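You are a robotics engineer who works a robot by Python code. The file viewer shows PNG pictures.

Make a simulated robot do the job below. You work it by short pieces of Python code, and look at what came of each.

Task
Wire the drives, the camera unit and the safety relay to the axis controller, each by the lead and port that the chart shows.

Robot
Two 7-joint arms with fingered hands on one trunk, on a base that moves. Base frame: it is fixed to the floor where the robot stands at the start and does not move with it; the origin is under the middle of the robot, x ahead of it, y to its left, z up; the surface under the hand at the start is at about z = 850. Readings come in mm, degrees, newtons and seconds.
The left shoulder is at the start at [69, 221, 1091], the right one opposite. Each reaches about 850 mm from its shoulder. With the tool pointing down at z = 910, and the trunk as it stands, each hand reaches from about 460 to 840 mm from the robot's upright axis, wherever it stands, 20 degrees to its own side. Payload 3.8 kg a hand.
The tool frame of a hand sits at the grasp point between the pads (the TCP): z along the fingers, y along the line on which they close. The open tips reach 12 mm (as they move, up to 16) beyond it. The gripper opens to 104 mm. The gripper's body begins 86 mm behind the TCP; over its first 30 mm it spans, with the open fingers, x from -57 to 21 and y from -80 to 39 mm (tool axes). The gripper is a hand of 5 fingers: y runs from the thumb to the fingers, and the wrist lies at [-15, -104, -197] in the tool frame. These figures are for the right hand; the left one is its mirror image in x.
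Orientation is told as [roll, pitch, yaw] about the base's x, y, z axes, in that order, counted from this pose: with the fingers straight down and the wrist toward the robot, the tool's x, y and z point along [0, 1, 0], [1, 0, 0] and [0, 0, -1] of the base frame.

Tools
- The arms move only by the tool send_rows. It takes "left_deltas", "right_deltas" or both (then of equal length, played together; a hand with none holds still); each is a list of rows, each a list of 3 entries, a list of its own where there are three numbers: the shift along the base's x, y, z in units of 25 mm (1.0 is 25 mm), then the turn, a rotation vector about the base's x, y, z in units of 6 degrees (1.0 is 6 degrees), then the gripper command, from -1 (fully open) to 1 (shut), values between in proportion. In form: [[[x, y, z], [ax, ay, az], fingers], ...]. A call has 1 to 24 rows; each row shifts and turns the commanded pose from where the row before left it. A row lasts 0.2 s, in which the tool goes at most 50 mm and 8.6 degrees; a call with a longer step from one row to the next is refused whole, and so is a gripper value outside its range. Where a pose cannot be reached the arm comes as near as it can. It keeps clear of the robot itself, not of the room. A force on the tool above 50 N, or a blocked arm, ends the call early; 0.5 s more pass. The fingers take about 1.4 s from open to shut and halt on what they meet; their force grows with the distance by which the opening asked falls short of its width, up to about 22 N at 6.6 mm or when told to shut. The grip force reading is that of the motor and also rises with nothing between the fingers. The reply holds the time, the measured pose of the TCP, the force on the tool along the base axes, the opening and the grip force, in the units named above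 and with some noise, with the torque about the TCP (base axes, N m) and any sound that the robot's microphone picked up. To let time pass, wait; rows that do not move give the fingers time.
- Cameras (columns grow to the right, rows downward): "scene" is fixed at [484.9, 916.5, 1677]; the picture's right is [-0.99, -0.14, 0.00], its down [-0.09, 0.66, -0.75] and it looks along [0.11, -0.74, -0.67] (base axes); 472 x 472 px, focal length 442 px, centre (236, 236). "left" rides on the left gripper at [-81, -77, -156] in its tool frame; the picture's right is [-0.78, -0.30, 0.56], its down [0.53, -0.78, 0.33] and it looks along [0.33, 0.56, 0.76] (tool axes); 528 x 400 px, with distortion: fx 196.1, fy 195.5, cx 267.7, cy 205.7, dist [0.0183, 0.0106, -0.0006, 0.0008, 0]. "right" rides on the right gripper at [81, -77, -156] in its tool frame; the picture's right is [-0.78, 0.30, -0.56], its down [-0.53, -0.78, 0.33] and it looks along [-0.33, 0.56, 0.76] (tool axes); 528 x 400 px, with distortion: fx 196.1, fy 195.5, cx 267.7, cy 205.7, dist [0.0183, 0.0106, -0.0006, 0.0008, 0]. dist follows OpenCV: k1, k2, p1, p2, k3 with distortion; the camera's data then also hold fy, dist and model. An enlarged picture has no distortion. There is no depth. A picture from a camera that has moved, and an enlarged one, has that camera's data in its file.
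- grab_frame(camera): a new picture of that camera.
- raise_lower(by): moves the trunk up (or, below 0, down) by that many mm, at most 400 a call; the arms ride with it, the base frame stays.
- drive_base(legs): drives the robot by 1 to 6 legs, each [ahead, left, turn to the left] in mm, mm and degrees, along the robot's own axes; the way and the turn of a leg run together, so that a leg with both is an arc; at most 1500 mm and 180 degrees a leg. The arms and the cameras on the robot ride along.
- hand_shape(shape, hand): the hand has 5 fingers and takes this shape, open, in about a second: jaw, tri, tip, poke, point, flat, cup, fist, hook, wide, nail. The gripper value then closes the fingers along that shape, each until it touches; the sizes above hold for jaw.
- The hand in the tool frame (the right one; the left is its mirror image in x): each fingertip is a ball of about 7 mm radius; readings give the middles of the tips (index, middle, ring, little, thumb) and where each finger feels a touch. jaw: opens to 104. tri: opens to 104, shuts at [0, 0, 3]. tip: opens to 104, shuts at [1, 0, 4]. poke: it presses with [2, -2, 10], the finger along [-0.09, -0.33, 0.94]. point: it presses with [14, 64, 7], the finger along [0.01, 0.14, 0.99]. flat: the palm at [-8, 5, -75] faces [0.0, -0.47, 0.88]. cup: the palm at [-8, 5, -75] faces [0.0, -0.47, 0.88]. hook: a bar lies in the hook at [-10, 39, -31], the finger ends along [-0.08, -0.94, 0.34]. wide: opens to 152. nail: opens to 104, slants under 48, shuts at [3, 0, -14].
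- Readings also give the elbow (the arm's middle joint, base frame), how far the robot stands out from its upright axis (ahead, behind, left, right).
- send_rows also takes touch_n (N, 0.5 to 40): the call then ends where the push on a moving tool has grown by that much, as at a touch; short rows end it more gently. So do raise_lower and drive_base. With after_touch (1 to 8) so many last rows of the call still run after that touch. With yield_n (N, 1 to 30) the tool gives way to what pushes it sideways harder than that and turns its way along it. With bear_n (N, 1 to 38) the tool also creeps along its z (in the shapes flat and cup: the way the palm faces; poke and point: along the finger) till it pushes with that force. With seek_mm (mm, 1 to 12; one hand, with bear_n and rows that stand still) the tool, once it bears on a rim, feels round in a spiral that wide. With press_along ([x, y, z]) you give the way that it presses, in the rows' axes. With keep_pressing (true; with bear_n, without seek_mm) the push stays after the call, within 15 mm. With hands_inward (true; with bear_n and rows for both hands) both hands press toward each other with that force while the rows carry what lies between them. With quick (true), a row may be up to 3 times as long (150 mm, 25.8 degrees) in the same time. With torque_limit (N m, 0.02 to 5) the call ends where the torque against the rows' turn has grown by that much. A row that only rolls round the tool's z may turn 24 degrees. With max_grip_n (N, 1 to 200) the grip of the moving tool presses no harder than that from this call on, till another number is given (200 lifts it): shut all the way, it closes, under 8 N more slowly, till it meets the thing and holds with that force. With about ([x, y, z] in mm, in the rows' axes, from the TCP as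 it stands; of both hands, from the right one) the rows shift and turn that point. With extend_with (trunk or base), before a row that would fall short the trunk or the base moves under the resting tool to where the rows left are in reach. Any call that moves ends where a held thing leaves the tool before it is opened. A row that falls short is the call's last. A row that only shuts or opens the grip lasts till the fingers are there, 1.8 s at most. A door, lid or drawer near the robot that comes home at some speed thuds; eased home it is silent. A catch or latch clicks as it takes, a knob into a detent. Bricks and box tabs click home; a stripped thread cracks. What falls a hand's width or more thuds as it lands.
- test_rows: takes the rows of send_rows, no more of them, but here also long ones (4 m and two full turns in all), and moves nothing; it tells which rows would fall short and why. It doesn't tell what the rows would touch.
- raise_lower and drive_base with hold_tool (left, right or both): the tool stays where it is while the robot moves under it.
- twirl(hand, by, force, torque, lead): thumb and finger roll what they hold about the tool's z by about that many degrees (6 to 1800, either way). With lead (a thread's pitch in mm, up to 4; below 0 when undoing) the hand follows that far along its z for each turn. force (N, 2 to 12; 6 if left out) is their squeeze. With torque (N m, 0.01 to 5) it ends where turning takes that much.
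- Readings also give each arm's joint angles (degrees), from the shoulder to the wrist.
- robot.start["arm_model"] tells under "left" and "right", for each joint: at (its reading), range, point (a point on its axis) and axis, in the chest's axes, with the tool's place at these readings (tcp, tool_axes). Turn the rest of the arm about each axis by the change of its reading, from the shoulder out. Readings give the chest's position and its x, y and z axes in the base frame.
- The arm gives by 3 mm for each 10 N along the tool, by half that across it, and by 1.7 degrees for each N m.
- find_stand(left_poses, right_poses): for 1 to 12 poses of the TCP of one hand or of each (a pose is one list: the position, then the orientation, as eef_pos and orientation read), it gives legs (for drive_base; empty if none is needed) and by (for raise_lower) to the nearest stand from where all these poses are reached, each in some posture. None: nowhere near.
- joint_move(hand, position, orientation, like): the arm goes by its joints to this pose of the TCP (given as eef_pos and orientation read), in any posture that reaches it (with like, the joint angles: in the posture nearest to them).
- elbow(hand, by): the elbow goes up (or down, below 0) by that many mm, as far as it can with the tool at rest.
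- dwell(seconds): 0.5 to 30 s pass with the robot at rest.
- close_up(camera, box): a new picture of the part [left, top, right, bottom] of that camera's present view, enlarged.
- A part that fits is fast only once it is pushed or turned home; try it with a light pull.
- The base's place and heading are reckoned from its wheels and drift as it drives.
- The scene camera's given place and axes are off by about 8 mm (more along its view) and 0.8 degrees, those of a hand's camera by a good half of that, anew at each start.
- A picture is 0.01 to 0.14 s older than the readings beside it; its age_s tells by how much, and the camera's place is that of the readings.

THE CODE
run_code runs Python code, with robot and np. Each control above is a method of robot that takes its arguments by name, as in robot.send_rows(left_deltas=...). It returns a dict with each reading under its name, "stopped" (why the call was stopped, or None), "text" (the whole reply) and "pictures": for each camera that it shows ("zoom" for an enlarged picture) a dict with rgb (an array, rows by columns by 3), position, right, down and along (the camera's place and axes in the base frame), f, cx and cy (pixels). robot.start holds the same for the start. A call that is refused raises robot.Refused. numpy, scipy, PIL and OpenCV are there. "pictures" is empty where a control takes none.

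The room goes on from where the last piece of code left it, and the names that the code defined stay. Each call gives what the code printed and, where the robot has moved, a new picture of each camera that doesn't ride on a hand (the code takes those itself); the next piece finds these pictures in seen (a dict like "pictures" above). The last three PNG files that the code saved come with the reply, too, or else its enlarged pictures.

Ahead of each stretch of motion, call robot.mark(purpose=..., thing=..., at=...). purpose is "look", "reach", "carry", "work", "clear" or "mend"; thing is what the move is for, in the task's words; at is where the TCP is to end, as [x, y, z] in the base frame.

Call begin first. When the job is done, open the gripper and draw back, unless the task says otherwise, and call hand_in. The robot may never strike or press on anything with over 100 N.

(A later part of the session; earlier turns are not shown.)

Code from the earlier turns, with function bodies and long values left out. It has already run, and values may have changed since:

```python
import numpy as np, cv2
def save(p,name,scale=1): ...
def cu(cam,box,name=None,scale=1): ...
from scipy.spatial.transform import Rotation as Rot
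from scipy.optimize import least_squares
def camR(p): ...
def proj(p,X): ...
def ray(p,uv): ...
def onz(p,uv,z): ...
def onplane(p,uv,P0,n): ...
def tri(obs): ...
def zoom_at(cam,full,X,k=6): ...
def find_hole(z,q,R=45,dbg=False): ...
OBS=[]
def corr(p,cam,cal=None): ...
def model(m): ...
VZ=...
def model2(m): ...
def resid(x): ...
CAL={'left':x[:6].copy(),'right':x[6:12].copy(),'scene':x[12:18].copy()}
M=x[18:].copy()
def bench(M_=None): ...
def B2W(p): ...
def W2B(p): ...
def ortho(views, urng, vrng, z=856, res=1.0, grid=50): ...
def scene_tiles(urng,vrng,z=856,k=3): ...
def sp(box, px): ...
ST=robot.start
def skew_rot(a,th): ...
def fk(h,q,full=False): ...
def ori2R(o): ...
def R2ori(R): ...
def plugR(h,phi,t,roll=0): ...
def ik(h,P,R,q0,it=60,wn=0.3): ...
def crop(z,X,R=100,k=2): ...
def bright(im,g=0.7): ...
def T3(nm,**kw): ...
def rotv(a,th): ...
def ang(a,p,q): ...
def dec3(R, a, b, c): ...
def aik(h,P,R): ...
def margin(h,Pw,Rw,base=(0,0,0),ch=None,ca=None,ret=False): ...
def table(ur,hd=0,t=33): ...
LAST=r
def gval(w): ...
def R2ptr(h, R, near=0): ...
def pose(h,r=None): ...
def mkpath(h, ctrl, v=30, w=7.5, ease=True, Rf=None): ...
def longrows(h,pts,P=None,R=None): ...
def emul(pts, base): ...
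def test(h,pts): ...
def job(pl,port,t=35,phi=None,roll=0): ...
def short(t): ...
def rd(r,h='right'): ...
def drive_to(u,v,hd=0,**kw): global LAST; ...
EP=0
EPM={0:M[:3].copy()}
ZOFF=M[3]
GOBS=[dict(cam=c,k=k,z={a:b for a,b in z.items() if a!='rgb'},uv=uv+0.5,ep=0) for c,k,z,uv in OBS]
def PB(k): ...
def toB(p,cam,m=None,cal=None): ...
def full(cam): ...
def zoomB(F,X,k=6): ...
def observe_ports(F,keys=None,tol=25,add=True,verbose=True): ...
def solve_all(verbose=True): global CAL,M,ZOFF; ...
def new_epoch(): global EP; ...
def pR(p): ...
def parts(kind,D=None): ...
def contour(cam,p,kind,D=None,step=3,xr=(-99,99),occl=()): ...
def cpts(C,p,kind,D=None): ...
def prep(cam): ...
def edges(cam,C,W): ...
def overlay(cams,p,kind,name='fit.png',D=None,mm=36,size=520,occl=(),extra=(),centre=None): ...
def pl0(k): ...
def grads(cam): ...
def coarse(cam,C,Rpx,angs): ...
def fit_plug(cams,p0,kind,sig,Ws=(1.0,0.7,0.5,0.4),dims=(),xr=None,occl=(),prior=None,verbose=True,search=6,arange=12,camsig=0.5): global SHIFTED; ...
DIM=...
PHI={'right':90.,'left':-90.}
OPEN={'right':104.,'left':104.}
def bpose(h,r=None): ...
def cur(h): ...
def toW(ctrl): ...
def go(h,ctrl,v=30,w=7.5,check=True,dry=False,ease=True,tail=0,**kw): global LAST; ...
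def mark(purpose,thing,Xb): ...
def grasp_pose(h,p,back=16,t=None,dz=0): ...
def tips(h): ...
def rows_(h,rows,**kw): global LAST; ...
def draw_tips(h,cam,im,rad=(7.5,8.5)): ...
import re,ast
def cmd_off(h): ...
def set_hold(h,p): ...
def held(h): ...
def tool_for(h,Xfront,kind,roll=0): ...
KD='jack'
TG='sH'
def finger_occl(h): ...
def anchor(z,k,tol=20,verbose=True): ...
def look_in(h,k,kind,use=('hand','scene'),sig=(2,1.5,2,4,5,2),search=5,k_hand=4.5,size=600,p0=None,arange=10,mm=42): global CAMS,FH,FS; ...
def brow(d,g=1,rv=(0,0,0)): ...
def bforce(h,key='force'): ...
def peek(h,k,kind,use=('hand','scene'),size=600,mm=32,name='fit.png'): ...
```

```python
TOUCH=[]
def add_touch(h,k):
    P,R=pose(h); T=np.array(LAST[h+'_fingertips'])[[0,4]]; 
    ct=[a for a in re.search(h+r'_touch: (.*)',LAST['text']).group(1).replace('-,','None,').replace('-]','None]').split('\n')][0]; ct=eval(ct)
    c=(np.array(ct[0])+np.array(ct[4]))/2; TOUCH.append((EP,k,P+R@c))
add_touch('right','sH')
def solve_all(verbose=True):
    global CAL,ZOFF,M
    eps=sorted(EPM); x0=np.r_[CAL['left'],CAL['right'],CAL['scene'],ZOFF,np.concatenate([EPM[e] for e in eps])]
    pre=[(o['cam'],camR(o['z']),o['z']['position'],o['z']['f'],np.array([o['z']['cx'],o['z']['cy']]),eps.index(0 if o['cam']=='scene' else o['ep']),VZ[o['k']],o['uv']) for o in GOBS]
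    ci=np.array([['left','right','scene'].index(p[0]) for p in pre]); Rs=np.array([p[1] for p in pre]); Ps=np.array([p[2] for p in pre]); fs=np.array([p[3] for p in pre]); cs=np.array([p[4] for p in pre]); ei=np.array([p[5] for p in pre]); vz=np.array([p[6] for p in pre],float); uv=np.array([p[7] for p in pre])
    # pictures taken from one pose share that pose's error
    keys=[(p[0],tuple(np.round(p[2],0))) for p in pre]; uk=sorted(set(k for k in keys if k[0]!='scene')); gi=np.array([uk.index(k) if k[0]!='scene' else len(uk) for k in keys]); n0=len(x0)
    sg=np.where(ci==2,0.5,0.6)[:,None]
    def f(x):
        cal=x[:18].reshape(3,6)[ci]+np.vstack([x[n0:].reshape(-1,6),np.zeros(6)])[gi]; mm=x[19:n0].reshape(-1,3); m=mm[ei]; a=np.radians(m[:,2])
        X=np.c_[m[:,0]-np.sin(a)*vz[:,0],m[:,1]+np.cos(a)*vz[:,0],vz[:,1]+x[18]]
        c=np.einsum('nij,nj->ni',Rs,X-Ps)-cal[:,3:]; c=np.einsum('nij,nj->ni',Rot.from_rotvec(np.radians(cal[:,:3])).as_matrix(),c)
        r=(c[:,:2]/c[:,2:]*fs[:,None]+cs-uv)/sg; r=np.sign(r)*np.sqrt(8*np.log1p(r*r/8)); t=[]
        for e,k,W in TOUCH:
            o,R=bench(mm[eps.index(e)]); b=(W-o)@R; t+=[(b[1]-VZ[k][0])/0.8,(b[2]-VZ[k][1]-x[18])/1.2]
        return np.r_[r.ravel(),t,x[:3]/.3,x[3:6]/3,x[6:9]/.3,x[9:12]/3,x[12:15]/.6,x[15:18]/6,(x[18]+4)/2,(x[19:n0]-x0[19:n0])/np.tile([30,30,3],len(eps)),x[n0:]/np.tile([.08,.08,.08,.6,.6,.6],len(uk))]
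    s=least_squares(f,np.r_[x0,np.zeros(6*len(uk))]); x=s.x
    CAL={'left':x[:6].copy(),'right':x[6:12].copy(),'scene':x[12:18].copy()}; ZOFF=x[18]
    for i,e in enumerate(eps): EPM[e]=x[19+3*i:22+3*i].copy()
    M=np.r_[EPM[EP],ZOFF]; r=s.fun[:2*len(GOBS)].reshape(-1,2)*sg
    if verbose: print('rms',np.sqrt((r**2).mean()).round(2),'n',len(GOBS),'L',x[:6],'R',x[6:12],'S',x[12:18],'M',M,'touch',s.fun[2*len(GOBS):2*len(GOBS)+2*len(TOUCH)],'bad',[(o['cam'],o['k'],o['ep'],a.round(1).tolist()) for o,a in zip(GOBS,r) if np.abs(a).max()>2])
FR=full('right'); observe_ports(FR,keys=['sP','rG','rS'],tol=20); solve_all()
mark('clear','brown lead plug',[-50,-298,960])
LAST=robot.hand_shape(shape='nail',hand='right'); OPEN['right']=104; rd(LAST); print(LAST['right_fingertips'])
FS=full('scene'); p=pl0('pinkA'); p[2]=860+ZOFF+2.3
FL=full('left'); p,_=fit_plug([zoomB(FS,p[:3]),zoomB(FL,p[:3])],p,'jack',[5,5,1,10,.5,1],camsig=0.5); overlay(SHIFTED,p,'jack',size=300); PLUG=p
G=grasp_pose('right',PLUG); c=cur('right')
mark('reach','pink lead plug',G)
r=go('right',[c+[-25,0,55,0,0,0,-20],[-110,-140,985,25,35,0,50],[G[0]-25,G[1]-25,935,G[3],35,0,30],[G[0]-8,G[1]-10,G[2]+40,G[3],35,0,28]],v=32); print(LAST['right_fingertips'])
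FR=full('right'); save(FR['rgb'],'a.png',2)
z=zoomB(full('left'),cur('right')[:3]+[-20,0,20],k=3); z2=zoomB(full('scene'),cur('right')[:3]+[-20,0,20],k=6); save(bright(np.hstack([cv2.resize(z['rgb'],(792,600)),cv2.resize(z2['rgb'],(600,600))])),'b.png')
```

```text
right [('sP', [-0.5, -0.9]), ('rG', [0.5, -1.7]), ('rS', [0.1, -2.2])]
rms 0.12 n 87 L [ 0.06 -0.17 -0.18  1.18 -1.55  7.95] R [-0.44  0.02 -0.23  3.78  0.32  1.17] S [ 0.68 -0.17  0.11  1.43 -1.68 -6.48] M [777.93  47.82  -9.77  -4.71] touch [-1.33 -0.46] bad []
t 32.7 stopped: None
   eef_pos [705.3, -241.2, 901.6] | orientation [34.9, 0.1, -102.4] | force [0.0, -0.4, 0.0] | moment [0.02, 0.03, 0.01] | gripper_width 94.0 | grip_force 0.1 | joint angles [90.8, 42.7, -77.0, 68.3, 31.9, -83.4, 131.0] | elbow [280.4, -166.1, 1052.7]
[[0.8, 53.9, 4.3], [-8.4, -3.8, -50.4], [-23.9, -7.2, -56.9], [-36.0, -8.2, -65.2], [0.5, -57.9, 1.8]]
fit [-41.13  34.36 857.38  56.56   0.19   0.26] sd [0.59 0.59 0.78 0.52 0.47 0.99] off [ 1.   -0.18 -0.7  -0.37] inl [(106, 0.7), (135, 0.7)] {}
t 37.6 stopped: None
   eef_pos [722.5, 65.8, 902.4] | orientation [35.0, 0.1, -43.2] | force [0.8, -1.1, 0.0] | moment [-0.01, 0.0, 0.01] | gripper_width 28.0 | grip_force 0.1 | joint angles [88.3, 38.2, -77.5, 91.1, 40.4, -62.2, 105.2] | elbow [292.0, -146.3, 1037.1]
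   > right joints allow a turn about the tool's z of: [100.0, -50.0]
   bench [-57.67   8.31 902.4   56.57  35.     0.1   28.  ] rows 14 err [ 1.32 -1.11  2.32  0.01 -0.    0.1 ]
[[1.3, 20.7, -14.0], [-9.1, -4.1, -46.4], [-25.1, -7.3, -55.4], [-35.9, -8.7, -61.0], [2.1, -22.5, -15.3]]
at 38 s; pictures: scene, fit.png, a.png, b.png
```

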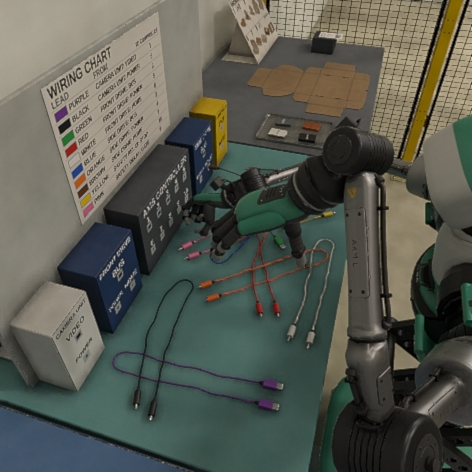

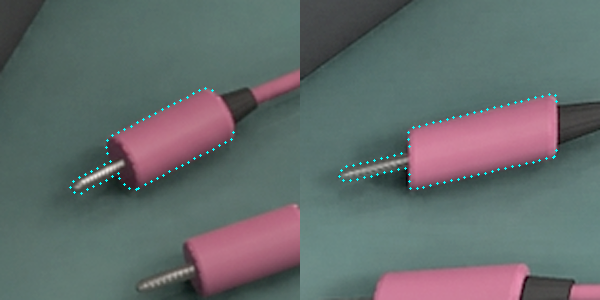

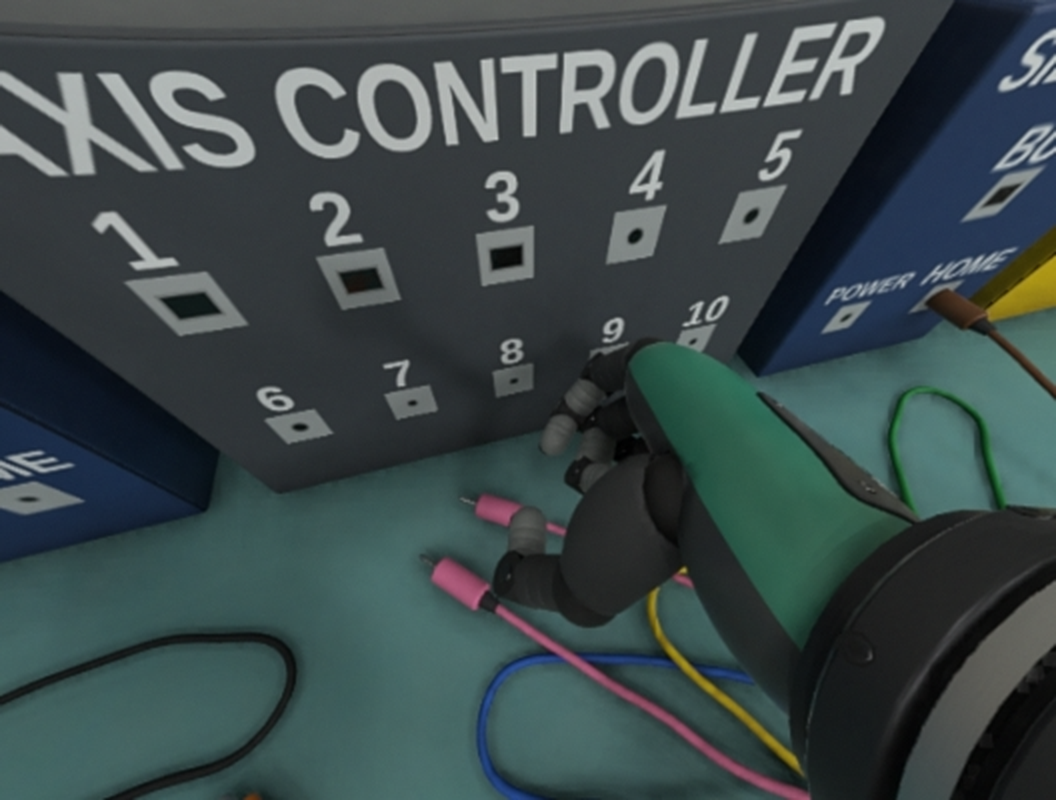

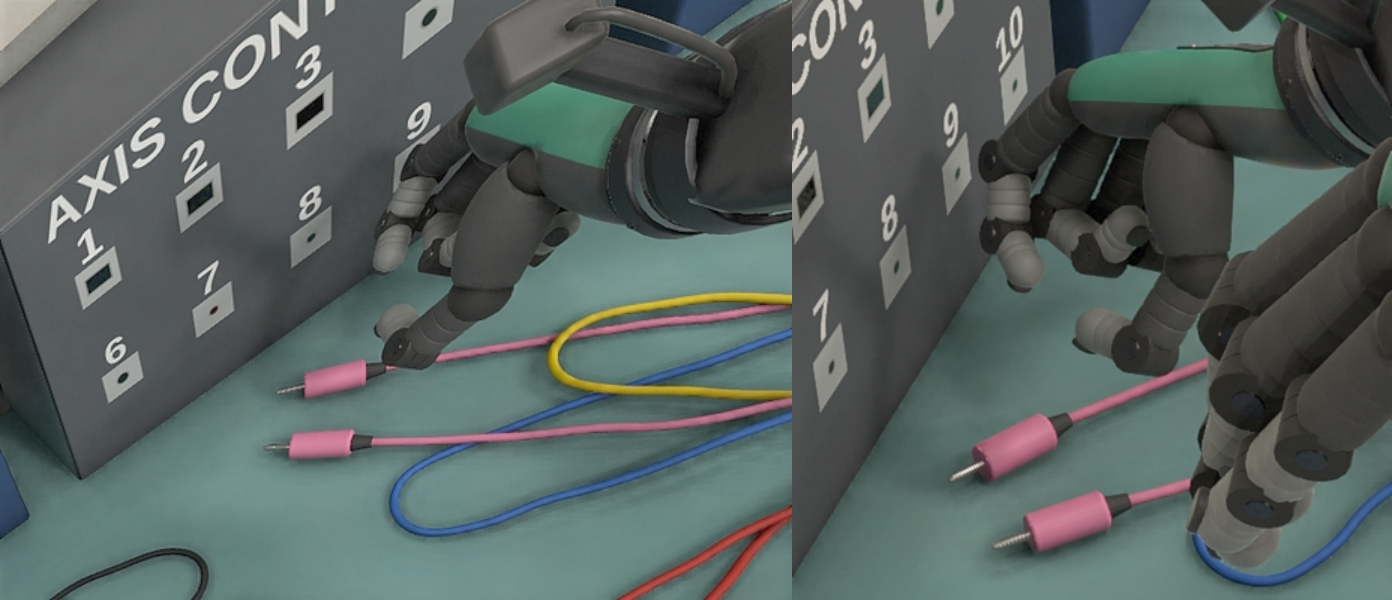

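```python
FR=full('right'); FL=full('left'); FS=full('scene'); P,R=bpose('right'); X=P+R@[-8,0,-20]
cs=[crop(zoomB(F,X,k=k),X,R=Rr,k=250/Rr) for F,k,Rr in ((FR,3.5,200),(FL,6,130),(FS,6,130))]
ims=[]
for c in cs:
    im=bright(c['rgb'],0.6).copy(); draw_tips('right',c,im,(7,7)); ims.append(cv2.resize(im,(500,500)))
save(np.hstack(ims),'a.png')
observe_ports(FR,keys=[1,2,3,4,5,6,7,8,10,'sP','sB','fH'],tol=20); solve_all()
```

```text
right [(1, [-6.0, 5.8]), (2, [-1.9, 4.9]), (3, [1.5, 4.3]), (4, [4.3, 4.2]), (5, [6.8, 3.8]), (6, [-1.7, 6.2]), (7, [0.2, 6.0]), (8, [1.8, 5.6]), (10, [4.7, 4.8]), ('sP', [6.7, 4.3]), ('sB', [10.8, 2.7]), ('fH', [-4.7, 7.5])]
rms 0.15 n 99 L [ 0.1  -0.15 -0.14  1.7  -1.22  7.55] R [-0.46  0.08 -0.17  4.2   0.39  1.42] S [ 0.68 -0.12  0.15  2.7  -1.64 -6.37] M [777.3   47.92  -9.72  -4.82] touch [-1.3  -0.36] bad []
at 38 s; pictures: a.png
```

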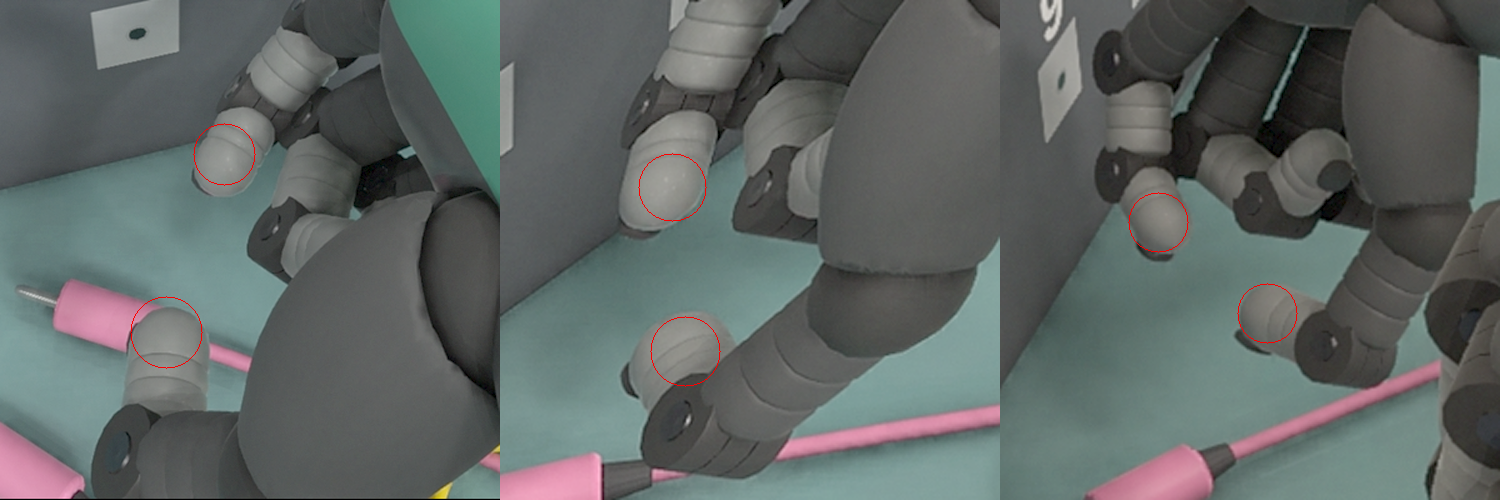

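```python
for nm,uv in [('middle DIP',[(272,232),(262,190),(250,205)]),('thumb IP',[(113,455),(180,418),(322,345)]),('index DIP',[(236,88),(143,103),(108,175)]),('middle PIP',[(305,115),(252,75),(183,140)]),('index nail',[(205,188),(137,235),(155,258)]),('thumb nail',[(130,338),(125,380),(240,340)])]:
    X,res=tri(list(zip(cs,uv))); print(nm,'tool',R.T@(X-P),'z over tips',(X[2]-tips('right')[[0,4],2].mean()).round(1),res)
```

```text
middle DIP tool [ -2.69   0.53 -31.18] z over tips 11.0 [2.22 1.64 0.64]
thumb IP tool [  9.29 -47.81 -22.26] z over tips 10.7 [1.29 1.08 0.59]
index DIP tool [  7.2   36.54 -17.17] z over tips 5.2 [1.94 2.12 0.26]
middle PIP tool [ -2.41  28.73 -32.1 ] z over tips 11.9 [2.07 2.01 0.07]
index nail tool [ 1.44 15.99 -6.76] z over tips -6.6 [2.04 1.53 0.63]
thumb nail tool [  7.2  -23.77  -8.39] z over tips -1.9 [1.62 1.25 0.43]
at 38 s; pictures: none, as the robot has not moved
```

```python
P,R=bpose('right'); X=P+R@[85,-82,-168]; FL=full('left'); FS=full('scene')
cs=[crop(zoomB(F,X,k=k),X,R=Rr,k=350/Rr) for F,k,Rr in ((FL,3,190),(FS,6,170))]; ims=[]
for c in cs:
    im=bright(c['rgb'],0.6).copy(); cv2.drawMarker(im,tuple(int(a) for a in proj(c,P+R@[81,-77,-156])[0]),(255,0,0),cv2.MARKER_CROSS,15,1); ims.append(cv2.resize(im,(700,700)))
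save(np.hstack(ims),'a.png')
```

```text
at 38 s; pictures: a.png
```

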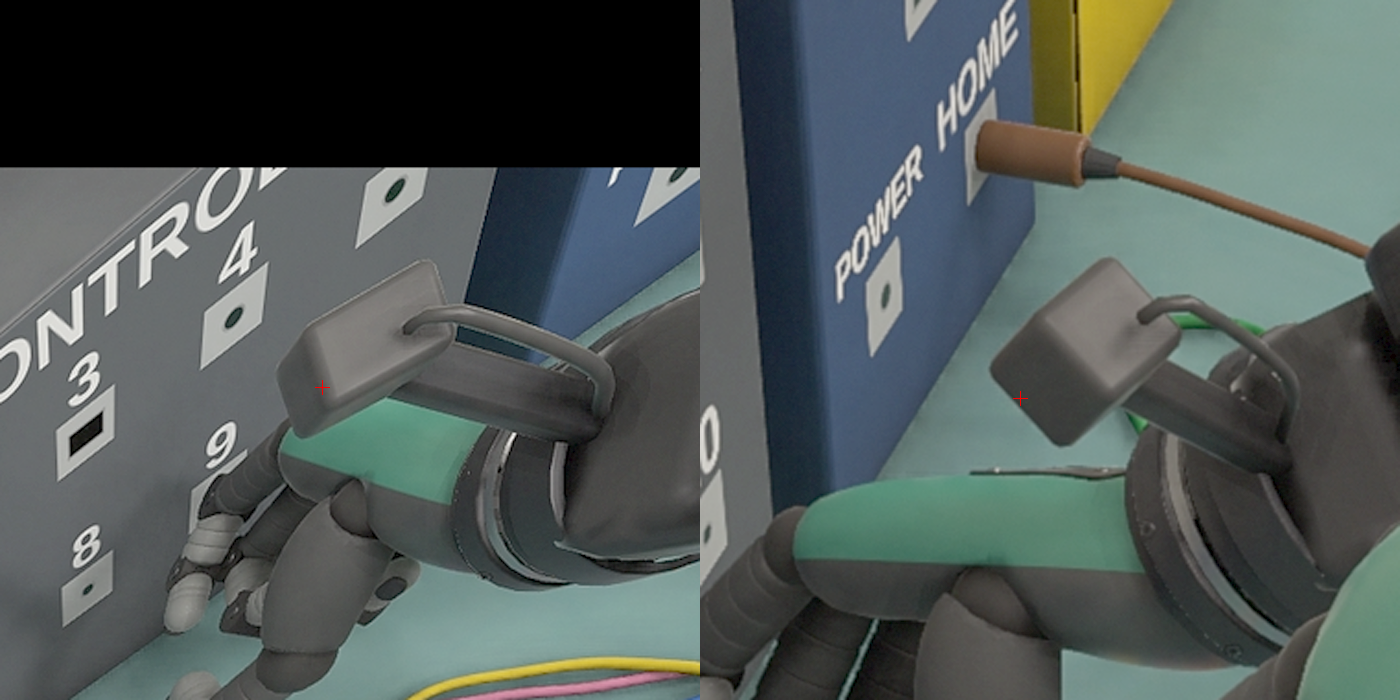

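```python
TILT=30.; PINCH=np.array([1.7,-0.7,-14.6]); ZP=857.3
FR=full('right'); FL=full('left'); FS=full('scene')
p=np.array([-71,61,ZP,43,0,0.]); p,_=fit_plug([zoomB(F,p[:3]) for F in (FR,FL,FS)],p,'jack',[5,5,1,10,.5,1],camsig=[0.2,1,1]); overlay(SHIFTED,p,'jack',size=300); PLUG=p
G=grasp_pose('right',PLUG,back=18); a=np.radians(G[3]); G[:2]+=2.0*np.array([-np.sin(a),np.cos(a)]); print(G,cur('right'),cmd_off('right'))
mark('reach','pink lead plug',G)
r=go('right',[np.r_[G[0],G[1],G[2]+50,G[3],30,0,24],np.r_[G[0],G[1],G[2]+18,G[3],30,0,24]],v=14,tail=1); print(cmd_off('right'),LAST['right_fingertips'])
def look_pick(h,kind,use=('hand','scene'),size=500,mm=50):
    cams=[zoomB(full(h if u=='hand' else u),PLUG[:3]-pR(PLUG)[:,0]*12,k=4 if u=='hand' else 6) for u in use]
    p,_=fit_plug(cams[:1],PLUG,kind,[3,3,0.5,5,.5,.5],camsig=0.1,occl=finger_occl(h),search=4,arange=6)
    cc=[]
    for c in cams:
        c=dict(c); c['rgb']=c['rgb'].copy(); draw_tips(h,c,c['rgb'],(7,7)); cc.append(c)
    overlay(cc,p,kind,size=size,mm=mm,centre=p[:3]-pR(p)[:,0]*15+[0,0,8])
    T=(tips(h)[[0,4]]-p[:3])@pR(p); print('tips in plug frame',T.ravel()); return p
p=look_pick('right','jack',use=('hand','left','scene'))
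```

```text
fit [-71.88  61.33 857.07  42.83  -0.97  -0.71] sd [0.19 0.19 0.36 0.12 0.29 0.98] off [ 0.16  0.07 -2.39 -1.15 -0.59 -0.45] inl [(169, 0.79), (138, 0.85), (110, 0.68)] {}
[-81.69  54.01 843.57  42.83  30.     0.  ] [-57.03   8.38 902.4   56.52  35.     0.1   28.  ] [ 0.27  2.14 -1.83]
t 39.5 stopped: None
   eef_pos [705.8, 118.0, 860.5] | orientation [30.1, -0.2, -57.0] | force [-0.6, 0.2, 0.1] | moment [-0.01, -0.03, -0.04] | gripper_width 24.4 | grip_force 0.2 | joint angles [87.4, 25.8, -81.9, 88.9, 31.4, -80.3, 122.7] | elbow [332.8, -97.1, 1025.1]
   > right joints allow a turn about the tool's z of: [100.0, -190.0]
   bench [-82.3   57.01 860.5   42.72  30.1   -0.2   24.  ] rows 8 err [-0.61  3.   -1.07 -0.12  0.1  -0.2 ]
[ 0.64 -0.5  -0.6 ] [[2.6, 19.5, -13.6], [-9.1, -4.1, -46.4], [-25.1, -7.3, -55.4], [-38.2, -8.1, -60.9], [2.1, -20.0, -15.0]]
fit [-70.07  60.38 857.4   43.    -1.21  -0.67] sd [0.18 0.14 0.36 0.24 0.45 0.5 ] off [ 0.   -0.01] inl [(167, 0.86)] {}
tips in plug frame [-16.25 -13.74  15.74 -17.21  25.75  17.  ]
at 40 s; pictures: scene, fit.png
```

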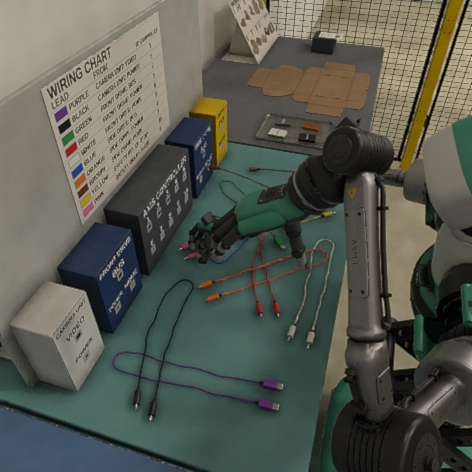

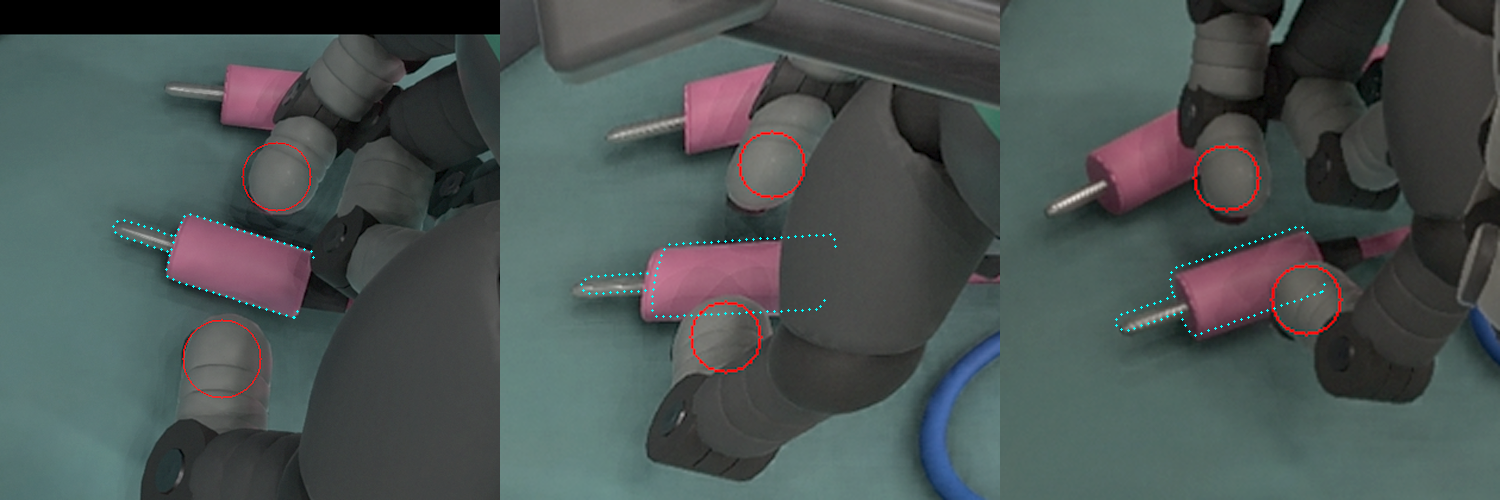

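```python
PLUG=p; d=pR(p)@[-1.5,-2.2,0]; g=gval(24)
r=rows_('right',[brow([d[0],d[1],-3],g),brow([0,0,-5],g),brow([0,0,-4],g)]+[brow([0,0,-2],g)]*6,touch_n=2.5)
print(cur('right'),LAST['right_fingertips']); p=look_pick('right','jack',use=('hand','scene'))
```

```text
t 41.5 stopped: stopped in row 7 (right hand): the force on the tool changed by as much as was asked; the commanded pose now lies on the row's line, as far along as the tool got
   eef_pos [705.2, 113.6, 845.0] | orientation [30.2, -0.2, -56.8] | force [0.4, -0.9, 0.9] | moment [-0.07, 0.04, -0.01] | gripper_width 23.3 | grip_force 0.0 | joint angles [85.8, 26.1, -82.3, 88.6, 30.0, -79.0, 123.1] | elbow [326.6, -97.5, 1016.4]
   > right_touch: [-, [-11.8, 4.2, -23.7], -, -, -]
   > right joints allow a turn about the tool's z of: [100.0, -190.0]
   > stopped in row 7 (right hand): the force on the tool changed by as much as was asked; the commanded pose now lies on the row's line, as far along as the tool got
[-82.15  52.57 845.    42.92  30.2   -0.2   24.  ] [[2.2, 19.4, -13.9], [-9.1, -4.1, -46.4], [-25.1, -7.3, -55.4], [-36.1, -7.8, -62.1], [2.1, -20.0, -15.0]]
fit [-69.11  59.73 857.34  39.85  -0.94  -0.66] sd [0.17 0.15 0.34 0.24 0.42 0.5 ] off [-0. -0.] inl [(168, 0.81)] {}
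tips in plug frame [-18.65 -16.75   0.35 -21.41  22.56   1.52]
at 42 s; pictures: scene, fit.png
```

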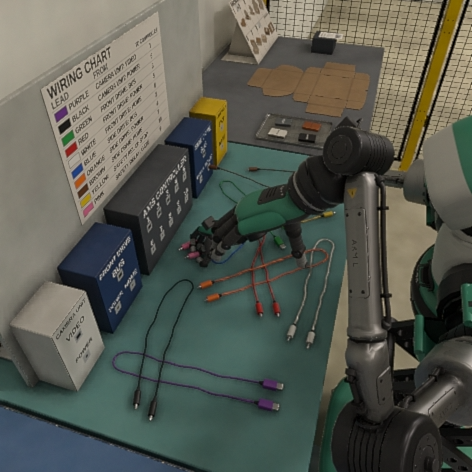

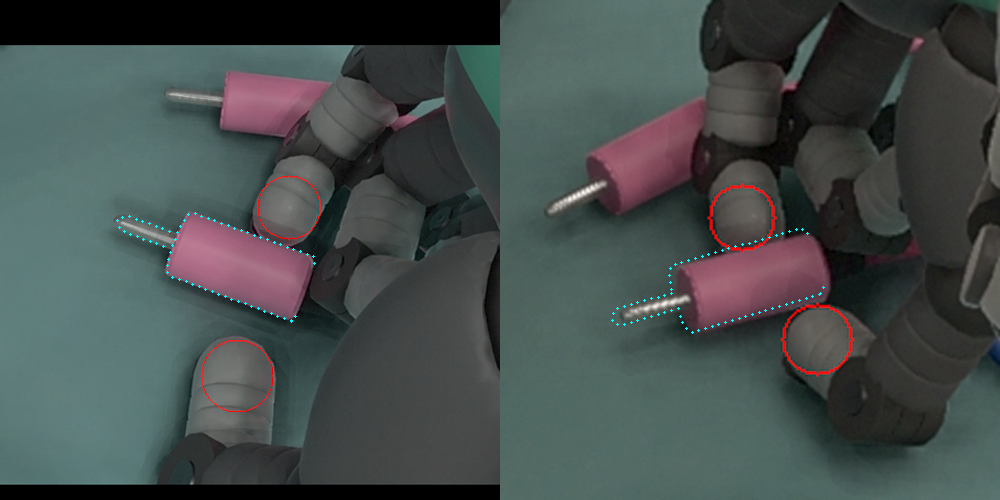

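```python
r=rows_('right',[[[0,0,0],[0,0,0],1]]*2,bear_n=3,press_along=[0,0,-1]); OPEN['right']=0
print(cur('right'),LAST['right_fingertips'],tips('right')[[0,4]]); PLUG=p; p=look_pick('right','jack',use=('hand','scene'))
```

```text
t 43.1 stopped: None
   eef_pos [705.3, 115.3, 843.7] | orientation [30.1, -0.1, -56.8] | force [-0.5, -0.7, -0.6] | moment [-0.02, 0.01, 0.01] | gripper_width 13.9 | grip_force 15.5 | joint angles [85.7, 25.9, -82.3, 88.5, 29.9, -79.0, 123.2] | elbow [329.5, -98.5, 1011.6]
   > right_mean force: [-0.21, -0.38, 2.45]
   > right_touch: [[5.0, 8.6, -14.5], [-11.6, 3.6, -25.5], -, -, [3.3, -3.8, -16.7]]
   > right joints allow a turn about the tool's z of: [100.0, -190.0]
[-82.34  54.26 843.7   42.92  30.1   -0.1    0.  ] [[3.6, 13.5, -15.5], [-8.8, -4.7, -50.0], [-25.1, -7.3, -56.4], [-35.8, -7.9, -63.8], [3.3, -9.7, -17.2]] [[-76.57  41.23 858.94]
 [-93.19  57.46 860.22]]
fit [-73.04  60.37 857.39  40.54  -0.83  -0.65] sd [0.2  0.15 0.4  0.27 0.44 0.5 ] off [0. 0.] inl [(129, 0.71)] {}
tips in plug frame [-15.15 -12.26   1.19 -17.24  10.86   2.7 ]
at 43 s; pictures: scene, fit.png
```

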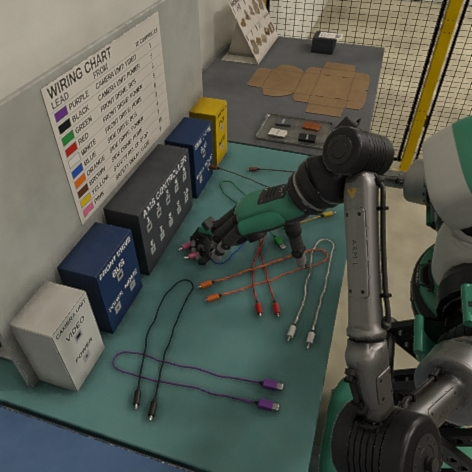

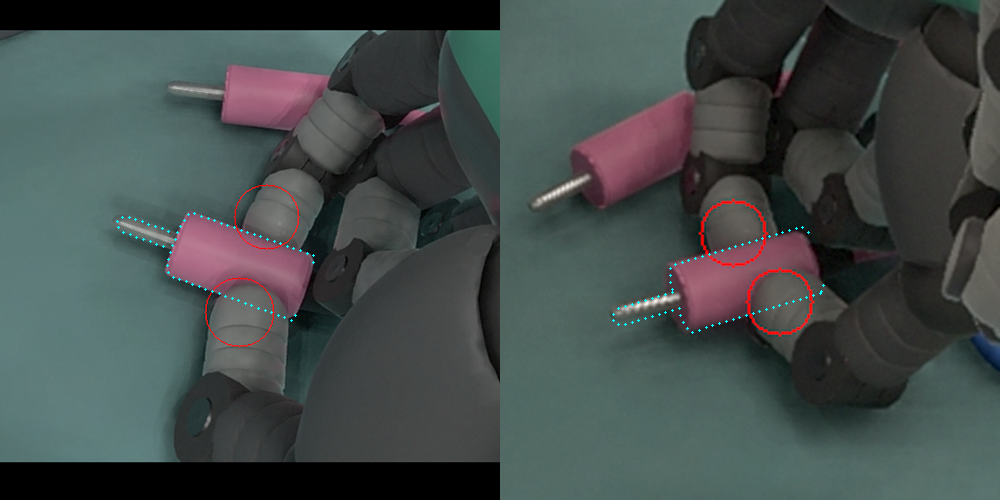

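```python
set_hold('right',p); KD='jack'; TG='rG'
pre=tool_for('right',PB(TG)-[DIM[KD]['Lp']+18,0,0],KD); c=cur('right'); print(pre)
mark('carry','pink lead to safety relay GATE',tool_for('right',PB(TG),KD))
r=go('right',[c+[-3,-3,45,0,0,0,0],[-115,-10,935,30,30,0,0],[-115,-230,940,12,30,0,0]],v=22); print(LAST['right_fingertips'])
FR=full('right'); save(FR['rgb'],'a.png',1.6)
p=held('right'); p,_=fit_plug([zoomB(FR,p[:3])],p,KD,[2,1,1,5,1,1],occl=finger_occl('right'),camsig=.1,search=3); overlay(SHIFTED,p,KD,size=400); set_hold('right',p)
```

```text
in hand: front [16.35  1.89 -6.34] axis [0.86 0.04 0.51]
[ -42.74 -423.57  886.33    2.38   30.93   -0.02    0.  ]
t 47.2 stopped: None
   eef_pos [626.2, -158.5, 940.3] | orientation [30.0, -0.4, -87.7] | force [0.1, 0.1, -0.2] | moment [0.0, -0.02, -0.05] | gripper_width 11.2 | grip_force 10.1 | joint angles [89.3, 56.9, -71.8, 101.3, 37.8, -93.8, 125.4] | elbow [224.1, -211.8, 1055.1]
   > right_touch: [[3.0, 8.2, -13.8], -, -, -, [4.2, -5.0, -15.8]]
   > right joints allow a turn about the tool's z of: [70.0, -90.0]
   bench [-114.1  -228.96  940.3    12.02   30.     -0.4     0.  ] rows 17 err [ 0.9   1.04  0.3   0.02 -0.   -0.4 ]
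[[3.0, 13.0, -13.2], [-9.1, -3.7, -58.2], [-24.4, -3.8, -66.3], [-36.2, -5.9, -71.2], [3.1, -10.5, -16.6]]
fit [-101.03 -226.34  953.95    9.45    0.76   -0.87] sd [0.17 0.23 0.47 0.43 0.79 1.  ] off [-0.02  0.01] inl [(132, 0.86)] {}
in hand: front [18.37  0.26 -5.16] axis [0.87 0.04 0.49]
at 47 s; pictures: scene, a.png, fit.png
```

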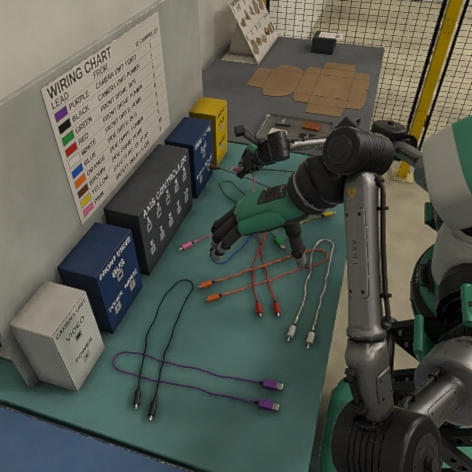

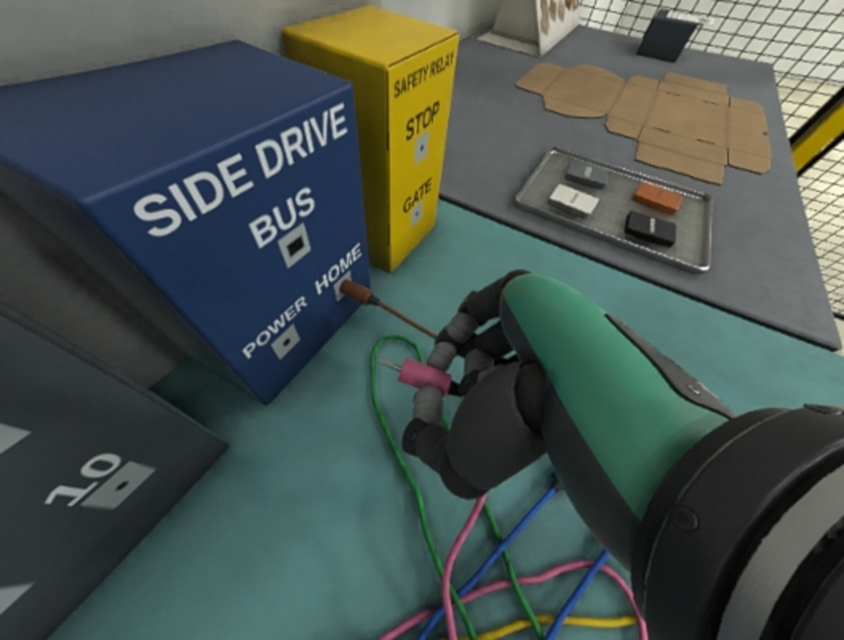

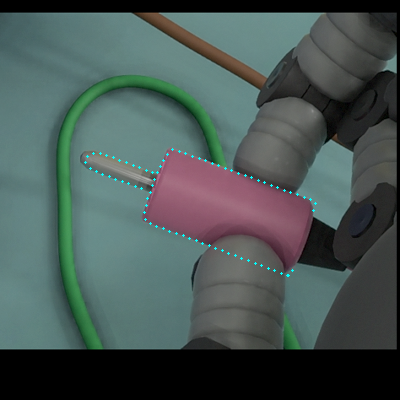

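```python
pre=tool_for('right',PB(TG)-[DIM[KD]['Lp']+15,0,0],KD)
r=go('right',[[-95,-370,935,5,30,0,0],pre+[-25,0,8,0,0,0,0],pre],v=18,tail=1); print(cmd_off('right'),LAST['right_fingertips'])
p=look_in('right',TG,KD,size=600,search=4,k_hand=5,mm=38)
```

```text
t 50.8 stopped: None
   eef_pos [663.2, -365.7, 886.6] | orientation [29.4, 0.0, -97.0] | force [0.2, 0.7, 0.3] | moment [0.01, 0.0, -0.02] | gripper_width 11.2 | grip_force 9.8 | joint angles [88.2, 52.2, -72.2, 59.5, 38.1, -69.8, 109.9] | elbow [240.0, -195.0, 1050.7]
   > right_touch: [[3.4, 7.9, -13.5], -, -, -, [2.9, -5.4, -15.4]]
   > right joints allow a turn about the tool's z of: [30.0, -70.0]
   bench [ -42.66 -426.94  886.6     2.72   29.4     0.      0.  ] rows 16 err [-0.26 -1.6  -0.1   0.15  0.14 -0.02]
[-0.67  0.99 -1.05] [[3.0, 13.0, -13.2], [-9.1, -3.7, -58.2], [-24.4, -3.8, -66.3], [-36.2, -5.9, -71.2], [3.1, -10.5, -16.6]]
  anchor right [-1.02  1.13] mm
  anchor scene [ 0.   -0.03] mm
fit [ -29.88 -427.2   902.51    1.53    5.79   -0.56] sd [0.12 0.19 0.24 0.35 0.63 1.97] off [-0.07  0.05  0.06 -0.06] inl [(130, 0.85), (47, 0.96)] {}
tip-hole [-16.05  -1.83   3.74] yaw,pitch,roll [ 1.53  5.79 -0.56]
in hand: front [18.93  0.87 -7.6 ] axis [0.92 0.02 0.4 ]
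at 51 s; pictures: scene, fit.png
```

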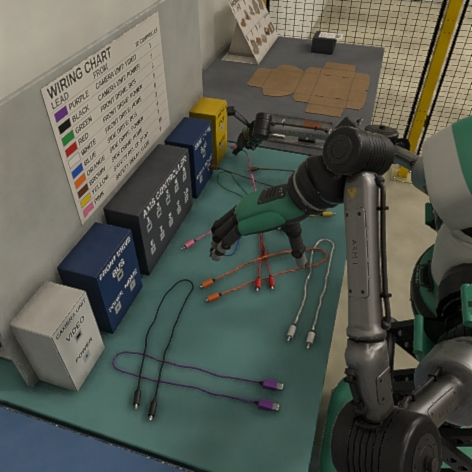

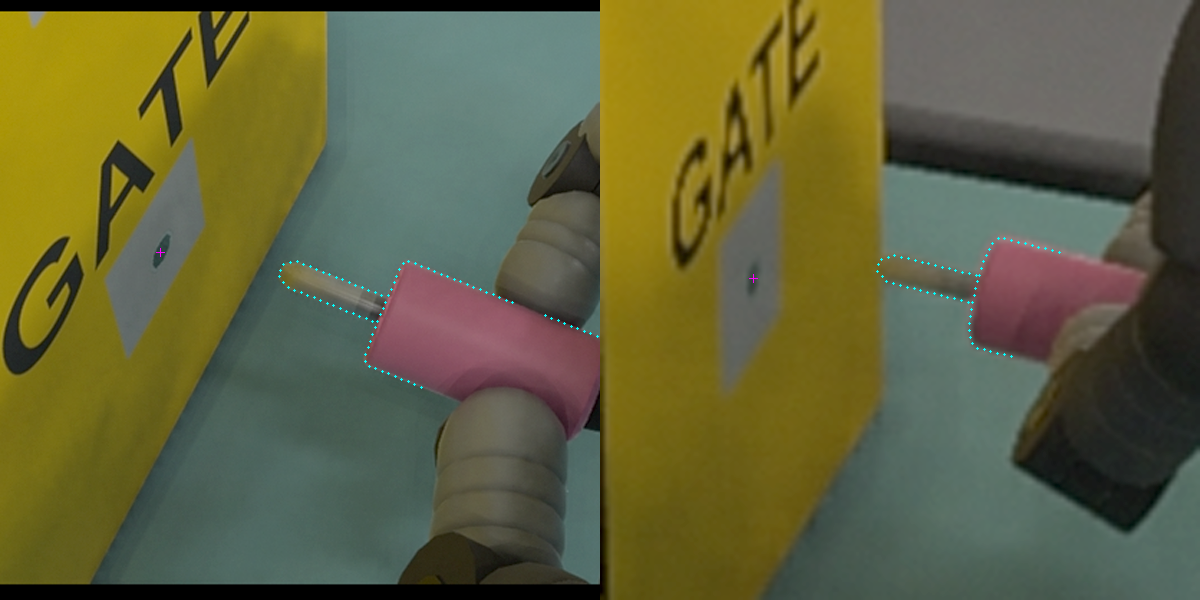

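```python
def go(h,ctrl,v=30,w=7.5,check=True,dry=False,ease=True,tail=0,comp=1.0,quiet=False,**kw):
    global LAST
    c0=cur(h); off=(cmd_off(h)+[0,0,0.8])*comp; c0[:3]+=off
    rows,Q=mkpath(h,toW([c0]+[list(c) for c in ctrl]),v,w,ease); rows+=[[[0,0,0],[0,0,0],rows[-1][2]]]*tail
    if check or dry:
        k=int(np.ceil(len(Q)/23)); Qs=list(Q[k::k])+[Q[-1]]; t=short(test(h,Qs[-24:]))
        if dry or 'every row is in reach' not in t:
            print('TEST',len(rows),t)
            if dry: return None
            raise RuntimeError('out of reach')
    n=int(np.ceil(len(rows)/24)); m=int(np.ceil(len(rows)/n))
    for i in range(n):
        LAST=robot.send_rows(**{h+'_deltas':rows[i*m:(i+1)*m]},**kw)
        j=min(len(Q)-1,(i+1)*m); PHI[h]=Q[j][3]-M[2]; OPEN[h]=Q[j][6]
        if LAST['stopped']: break
    rd(LAST,h); c=cur(h); print('   rows',len(rows),'err',c[:6]-np.array(ctrl[-1][:6]))
    return LAST
def rd(r,h='right'):
    o,Rb=bench(); P,R=bpose(h,r)
    s='t %.1f pos %s F %s w %s grip %s q %s'%(r['time'],P.round(1),(Rb.T@np.array(r[h+'_force'])).round(1),r[h+'_gripper_width'],r[h+'_grip_force'],np.round(r[h+'_joint angles']).astype(int).tolist())
    print(s); known=set(ST.keys())
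    for line in r['text'].split('\n'):
        k=line.split(':')[0]
        if k not in known and not k.startswith('right' if h=='left' else 'left') and 'joints allow' not in k: print('   >',line[:150].replace('the force on the tool changed by as much as was asked; the commanded pose now lies on the row\'s line, as far along','touch'))
def cam_clear(h,T):
    R=plugR(h,*T[3:6]); sx=1 if h=='right' else -1; c=np.array([81*sx,-77,-156.]); ax=np.array([[-.78,.3*sx,-.56*sx],[-.53*sx,-.78,.33],[-.33*sx,.56,.76]])
    K=np.array([c+a*ax[0]+b*ax[1]+d*ax[2] for a in np.linspace(-22,22,9) for b in (-13,0,13) for d in (2,-26)])@R.T+T[:3]
    top=np.where(np.abs(K[:,1])<160,1052,1042); return float(np.maximum(-K[:,0],K[:,2]-top).min())
ROLL=8
T=tool_for('right',PB(TG)-[DIM[KD]['Lp']+3,0,0],KD,ROLL); print(T,cam_clear('right',tool_for('right',PB(TG),KD,ROLL)))
r=go('right',[T],v=6,w=3,tail=1)
p=look_in('right',TG,KD,size=500,search=3,k_hand=6,mm=30)
```

```text
[ -31.21 -422.39  885.85    1.2    23.78    8.06    0.  ] 17.93825110923899
t 52.4 pos [ -32.7 -423.   884.6] F [ 0.7 -0.3 -0.8] w 11.2 grip 9.8 q [93, 42, -69, 40, 46, -72, 98]
   > right_touch: [[3.3, 7.4, -14.8], -, -, -, [2.9, -4.9, -15.8]]
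   rows 6 err [-1.47 -0.61 -1.25 -0.18 -0.08  0.04]
  no hole seen in right 34.94907679967543
  anchor scene [-0.14  0.06] mm
fit [ -17.44 -426.31  899.59    0.13    1.99    7.23] sd [0.21 0.4  0.28 0.24 0.61 1.95] off [ 0.33 -0.24 -0.01  0.  ] inl [(127, 0.95), (47, 0.91)] {}
tip-hole [-3.55 -1.27 -0.11] yaw,pitch,roll [0.13 1.99 7.23]
in hand: front [20.07  1.43 -7.95] axis [0.93 0.01 0.37]
at 53 s; pictures: scene, fit.png
```

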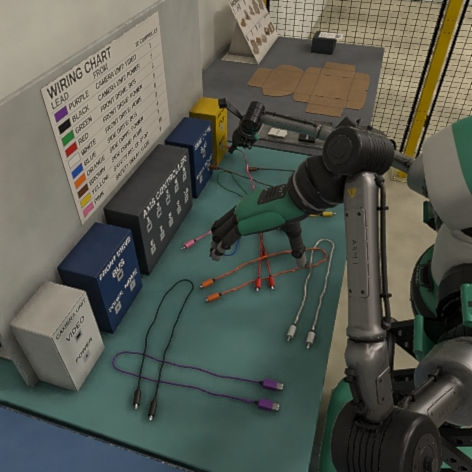

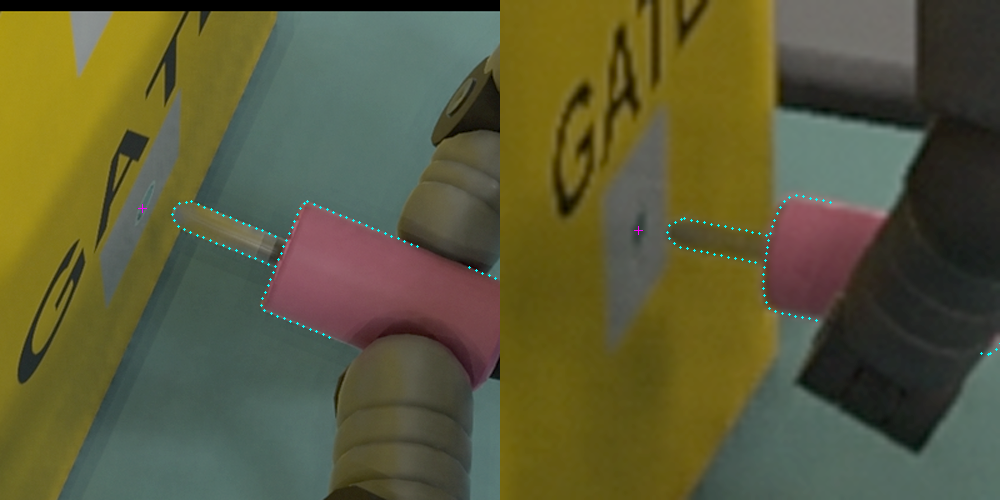

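```python
TEX={}
def make_tex(k,z,uv):
    z=dict(z); q=proj(z,PB(k))[0]; z['cx']+=uv[0]-q[0]; z['cy']+=uv[1]-q[1]
    V,Z=np.meshgrid(np.arange(22,-22.01,-0.2),np.arange(34,-16.01,-0.2)); X=PB(k)+np.c_[np.zeros(V.size),V.ravel(),Z.ravel()]
    m=(proj(z,X)-0.5).reshape(V.shape+(2,)).astype(np.float32); d=PB(k)-z['position']; q=z['f']/np.linalg.norm(d)*(d[0]/np.linalg.norm(d))
    if m.min()<0 or m[...,0].max()>z['rgb'].shape[1] or m[...,1].max()>z['rgb'].shape[0]: q*=0.2
    if k not in TEX or q>TEX[k][1]: TEX[k]=(cv2.remap(z['rgb'],m[...,0],m[...,1],cv2.INTER_CUBIC),q)
for cam,k,z,uv in OBS:
    if (cam,k) in [('right','sH')]: continue
    make_tex(k,toB(z,cam,m=EPM[0]),uv+0.5)
FL=full('left')
for k in ('cV','cP','fB','fP','fH'):
    z=zoomB(FL,PB(k)); b=find_hole(z,proj(z,PB(k))[0]); make_tex(k,z,b[1]+0.5)
save(bright(np.vstack([np.hstack([cv2.resize(TEX[k][0],(132,150)) for k in list(VZ)[i:i+10]]) for i in (0,10)])),'a.png')
def anchor(z,k,tol=3.0,verbose=True,block=None):
    z=dict(z); X=PB(k); sc=z['f']/((X-z['position'])@z['along']); tex=TEX[k][0].astype(np.float32).mean(2); h,w=tex.shape
    src=np.float32([[0,0],[w-1,0],[w-1,h-1],[0,h-1]]); dst=(proj(z,X+np.array([[0,22,34],[0,-22,34],[0,-22,-16],[0,22,-16]]))-0.5).astype(np.float32)
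    H,W=z['rgb'].shape[:2]; S=3; Hm=cv2.getPerspectiveTransform(src,(dst+0.5)*S-0.5)
    T=cv2.resize(cv2.warpPerspective(tex,Hm,(W*S,H*S),borderMode=cv2.BORDER_REPLICATE),(W,H),interpolation=cv2.INTER_AREA); mk=cv2.resize(cv2.warpPerspective(np.ones_like(tex),Hm,(W*S,H*S)),(W,H),interpolation=cv2.INTER_AREA)>0.99
    mk=cv2.erode(mk.astype(np.uint8),np.ones((3,3)))>0; n=int(tol*sc); mk[:n+1]=0; mk[-n-1:]=0; mk[:,:n+1]=0; mk[:,-n-1:]=0
    I=z['rgb'].astype(np.float32).mean(2); gr=lambda a:(lambda b:(cv2.Sobel(b,cv2.CV_32F,1,0),cv2.Sobel(b,cv2.CV_32F,0,1)))(cv2.GaussianBlur(a,(0,0),1.0))
    def nrm(g,e): m=np.sqrt(g[0]**2+g[1]**2+e*e); return g[0]/m,g[1]/m
    a=nrm(gr(T),25); b=nrm(gr(I),25); ys,xs=np.nonzero(mk)
    if len(ys)<50: z['ok']=False; print('  no view of the port in',z['cam']); return z
    y0,y1,x0,x1=ys.min(),ys.max()+1,xs.min(),xs.max()+1
    Sc_=sum(cv2.matchTemplate(b[i][y0-n:y1+n,x0-n:x1+n],(a[i]*mk)[y0:y1,x0:x1],cv2.TM_CCORR) for i in (0,1))/((a[0]**2+a[1]**2)[mk].sum())
    j,i=np.unravel_index(Sc_[1:-1,1:-1].argmax(),(2*n-1,2*n-1)); j+=1; i+=1; pk=lambda u,v,w_:0.5*(u-w_)/(u-2*v+w_-1e-9)
    d=np.array([i-n+pk(*Sc_[j,i-1:i+2]),j-n+pk(*Sc_[j-1:j+2,i])]); z['ok']=bool(Sc_[j,i]>0.3)
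    if z['ok']: z['cx']+=d[0]; z['cy']+=d[1]
    if verbose: print('  anchor',z['cam'],(d/sc).round(2),'mm, score',Sc_[j,i].round(2))
    return z
p=look_in('right',TG,KD,size=500,search=3,k_hand=6,mm=30)
```

```text
anchor right [ 0.9  -1.93] mm, score 0.64
  anchor scene [-0.03 -0.15] mm, score 0.83
fit [ -17.71 -424.3   900.31   -0.12    1.69    8.28] sd [0.11 0.14 0.22 0.24 0.66 1.88] off [-0.08  0.05  0.07 -0.05] inl [(137, 0.94), (47, 0.91)] {}
tip-hole [-3.82  0.68  0.54] yaw,pitch,roll [-0.12  1.69  8.28]
in hand: front [20.03 -0.67 -8.44] axis [0.93 0.01 0.37]
at 53 s; pictures: a.png, fit.png
```

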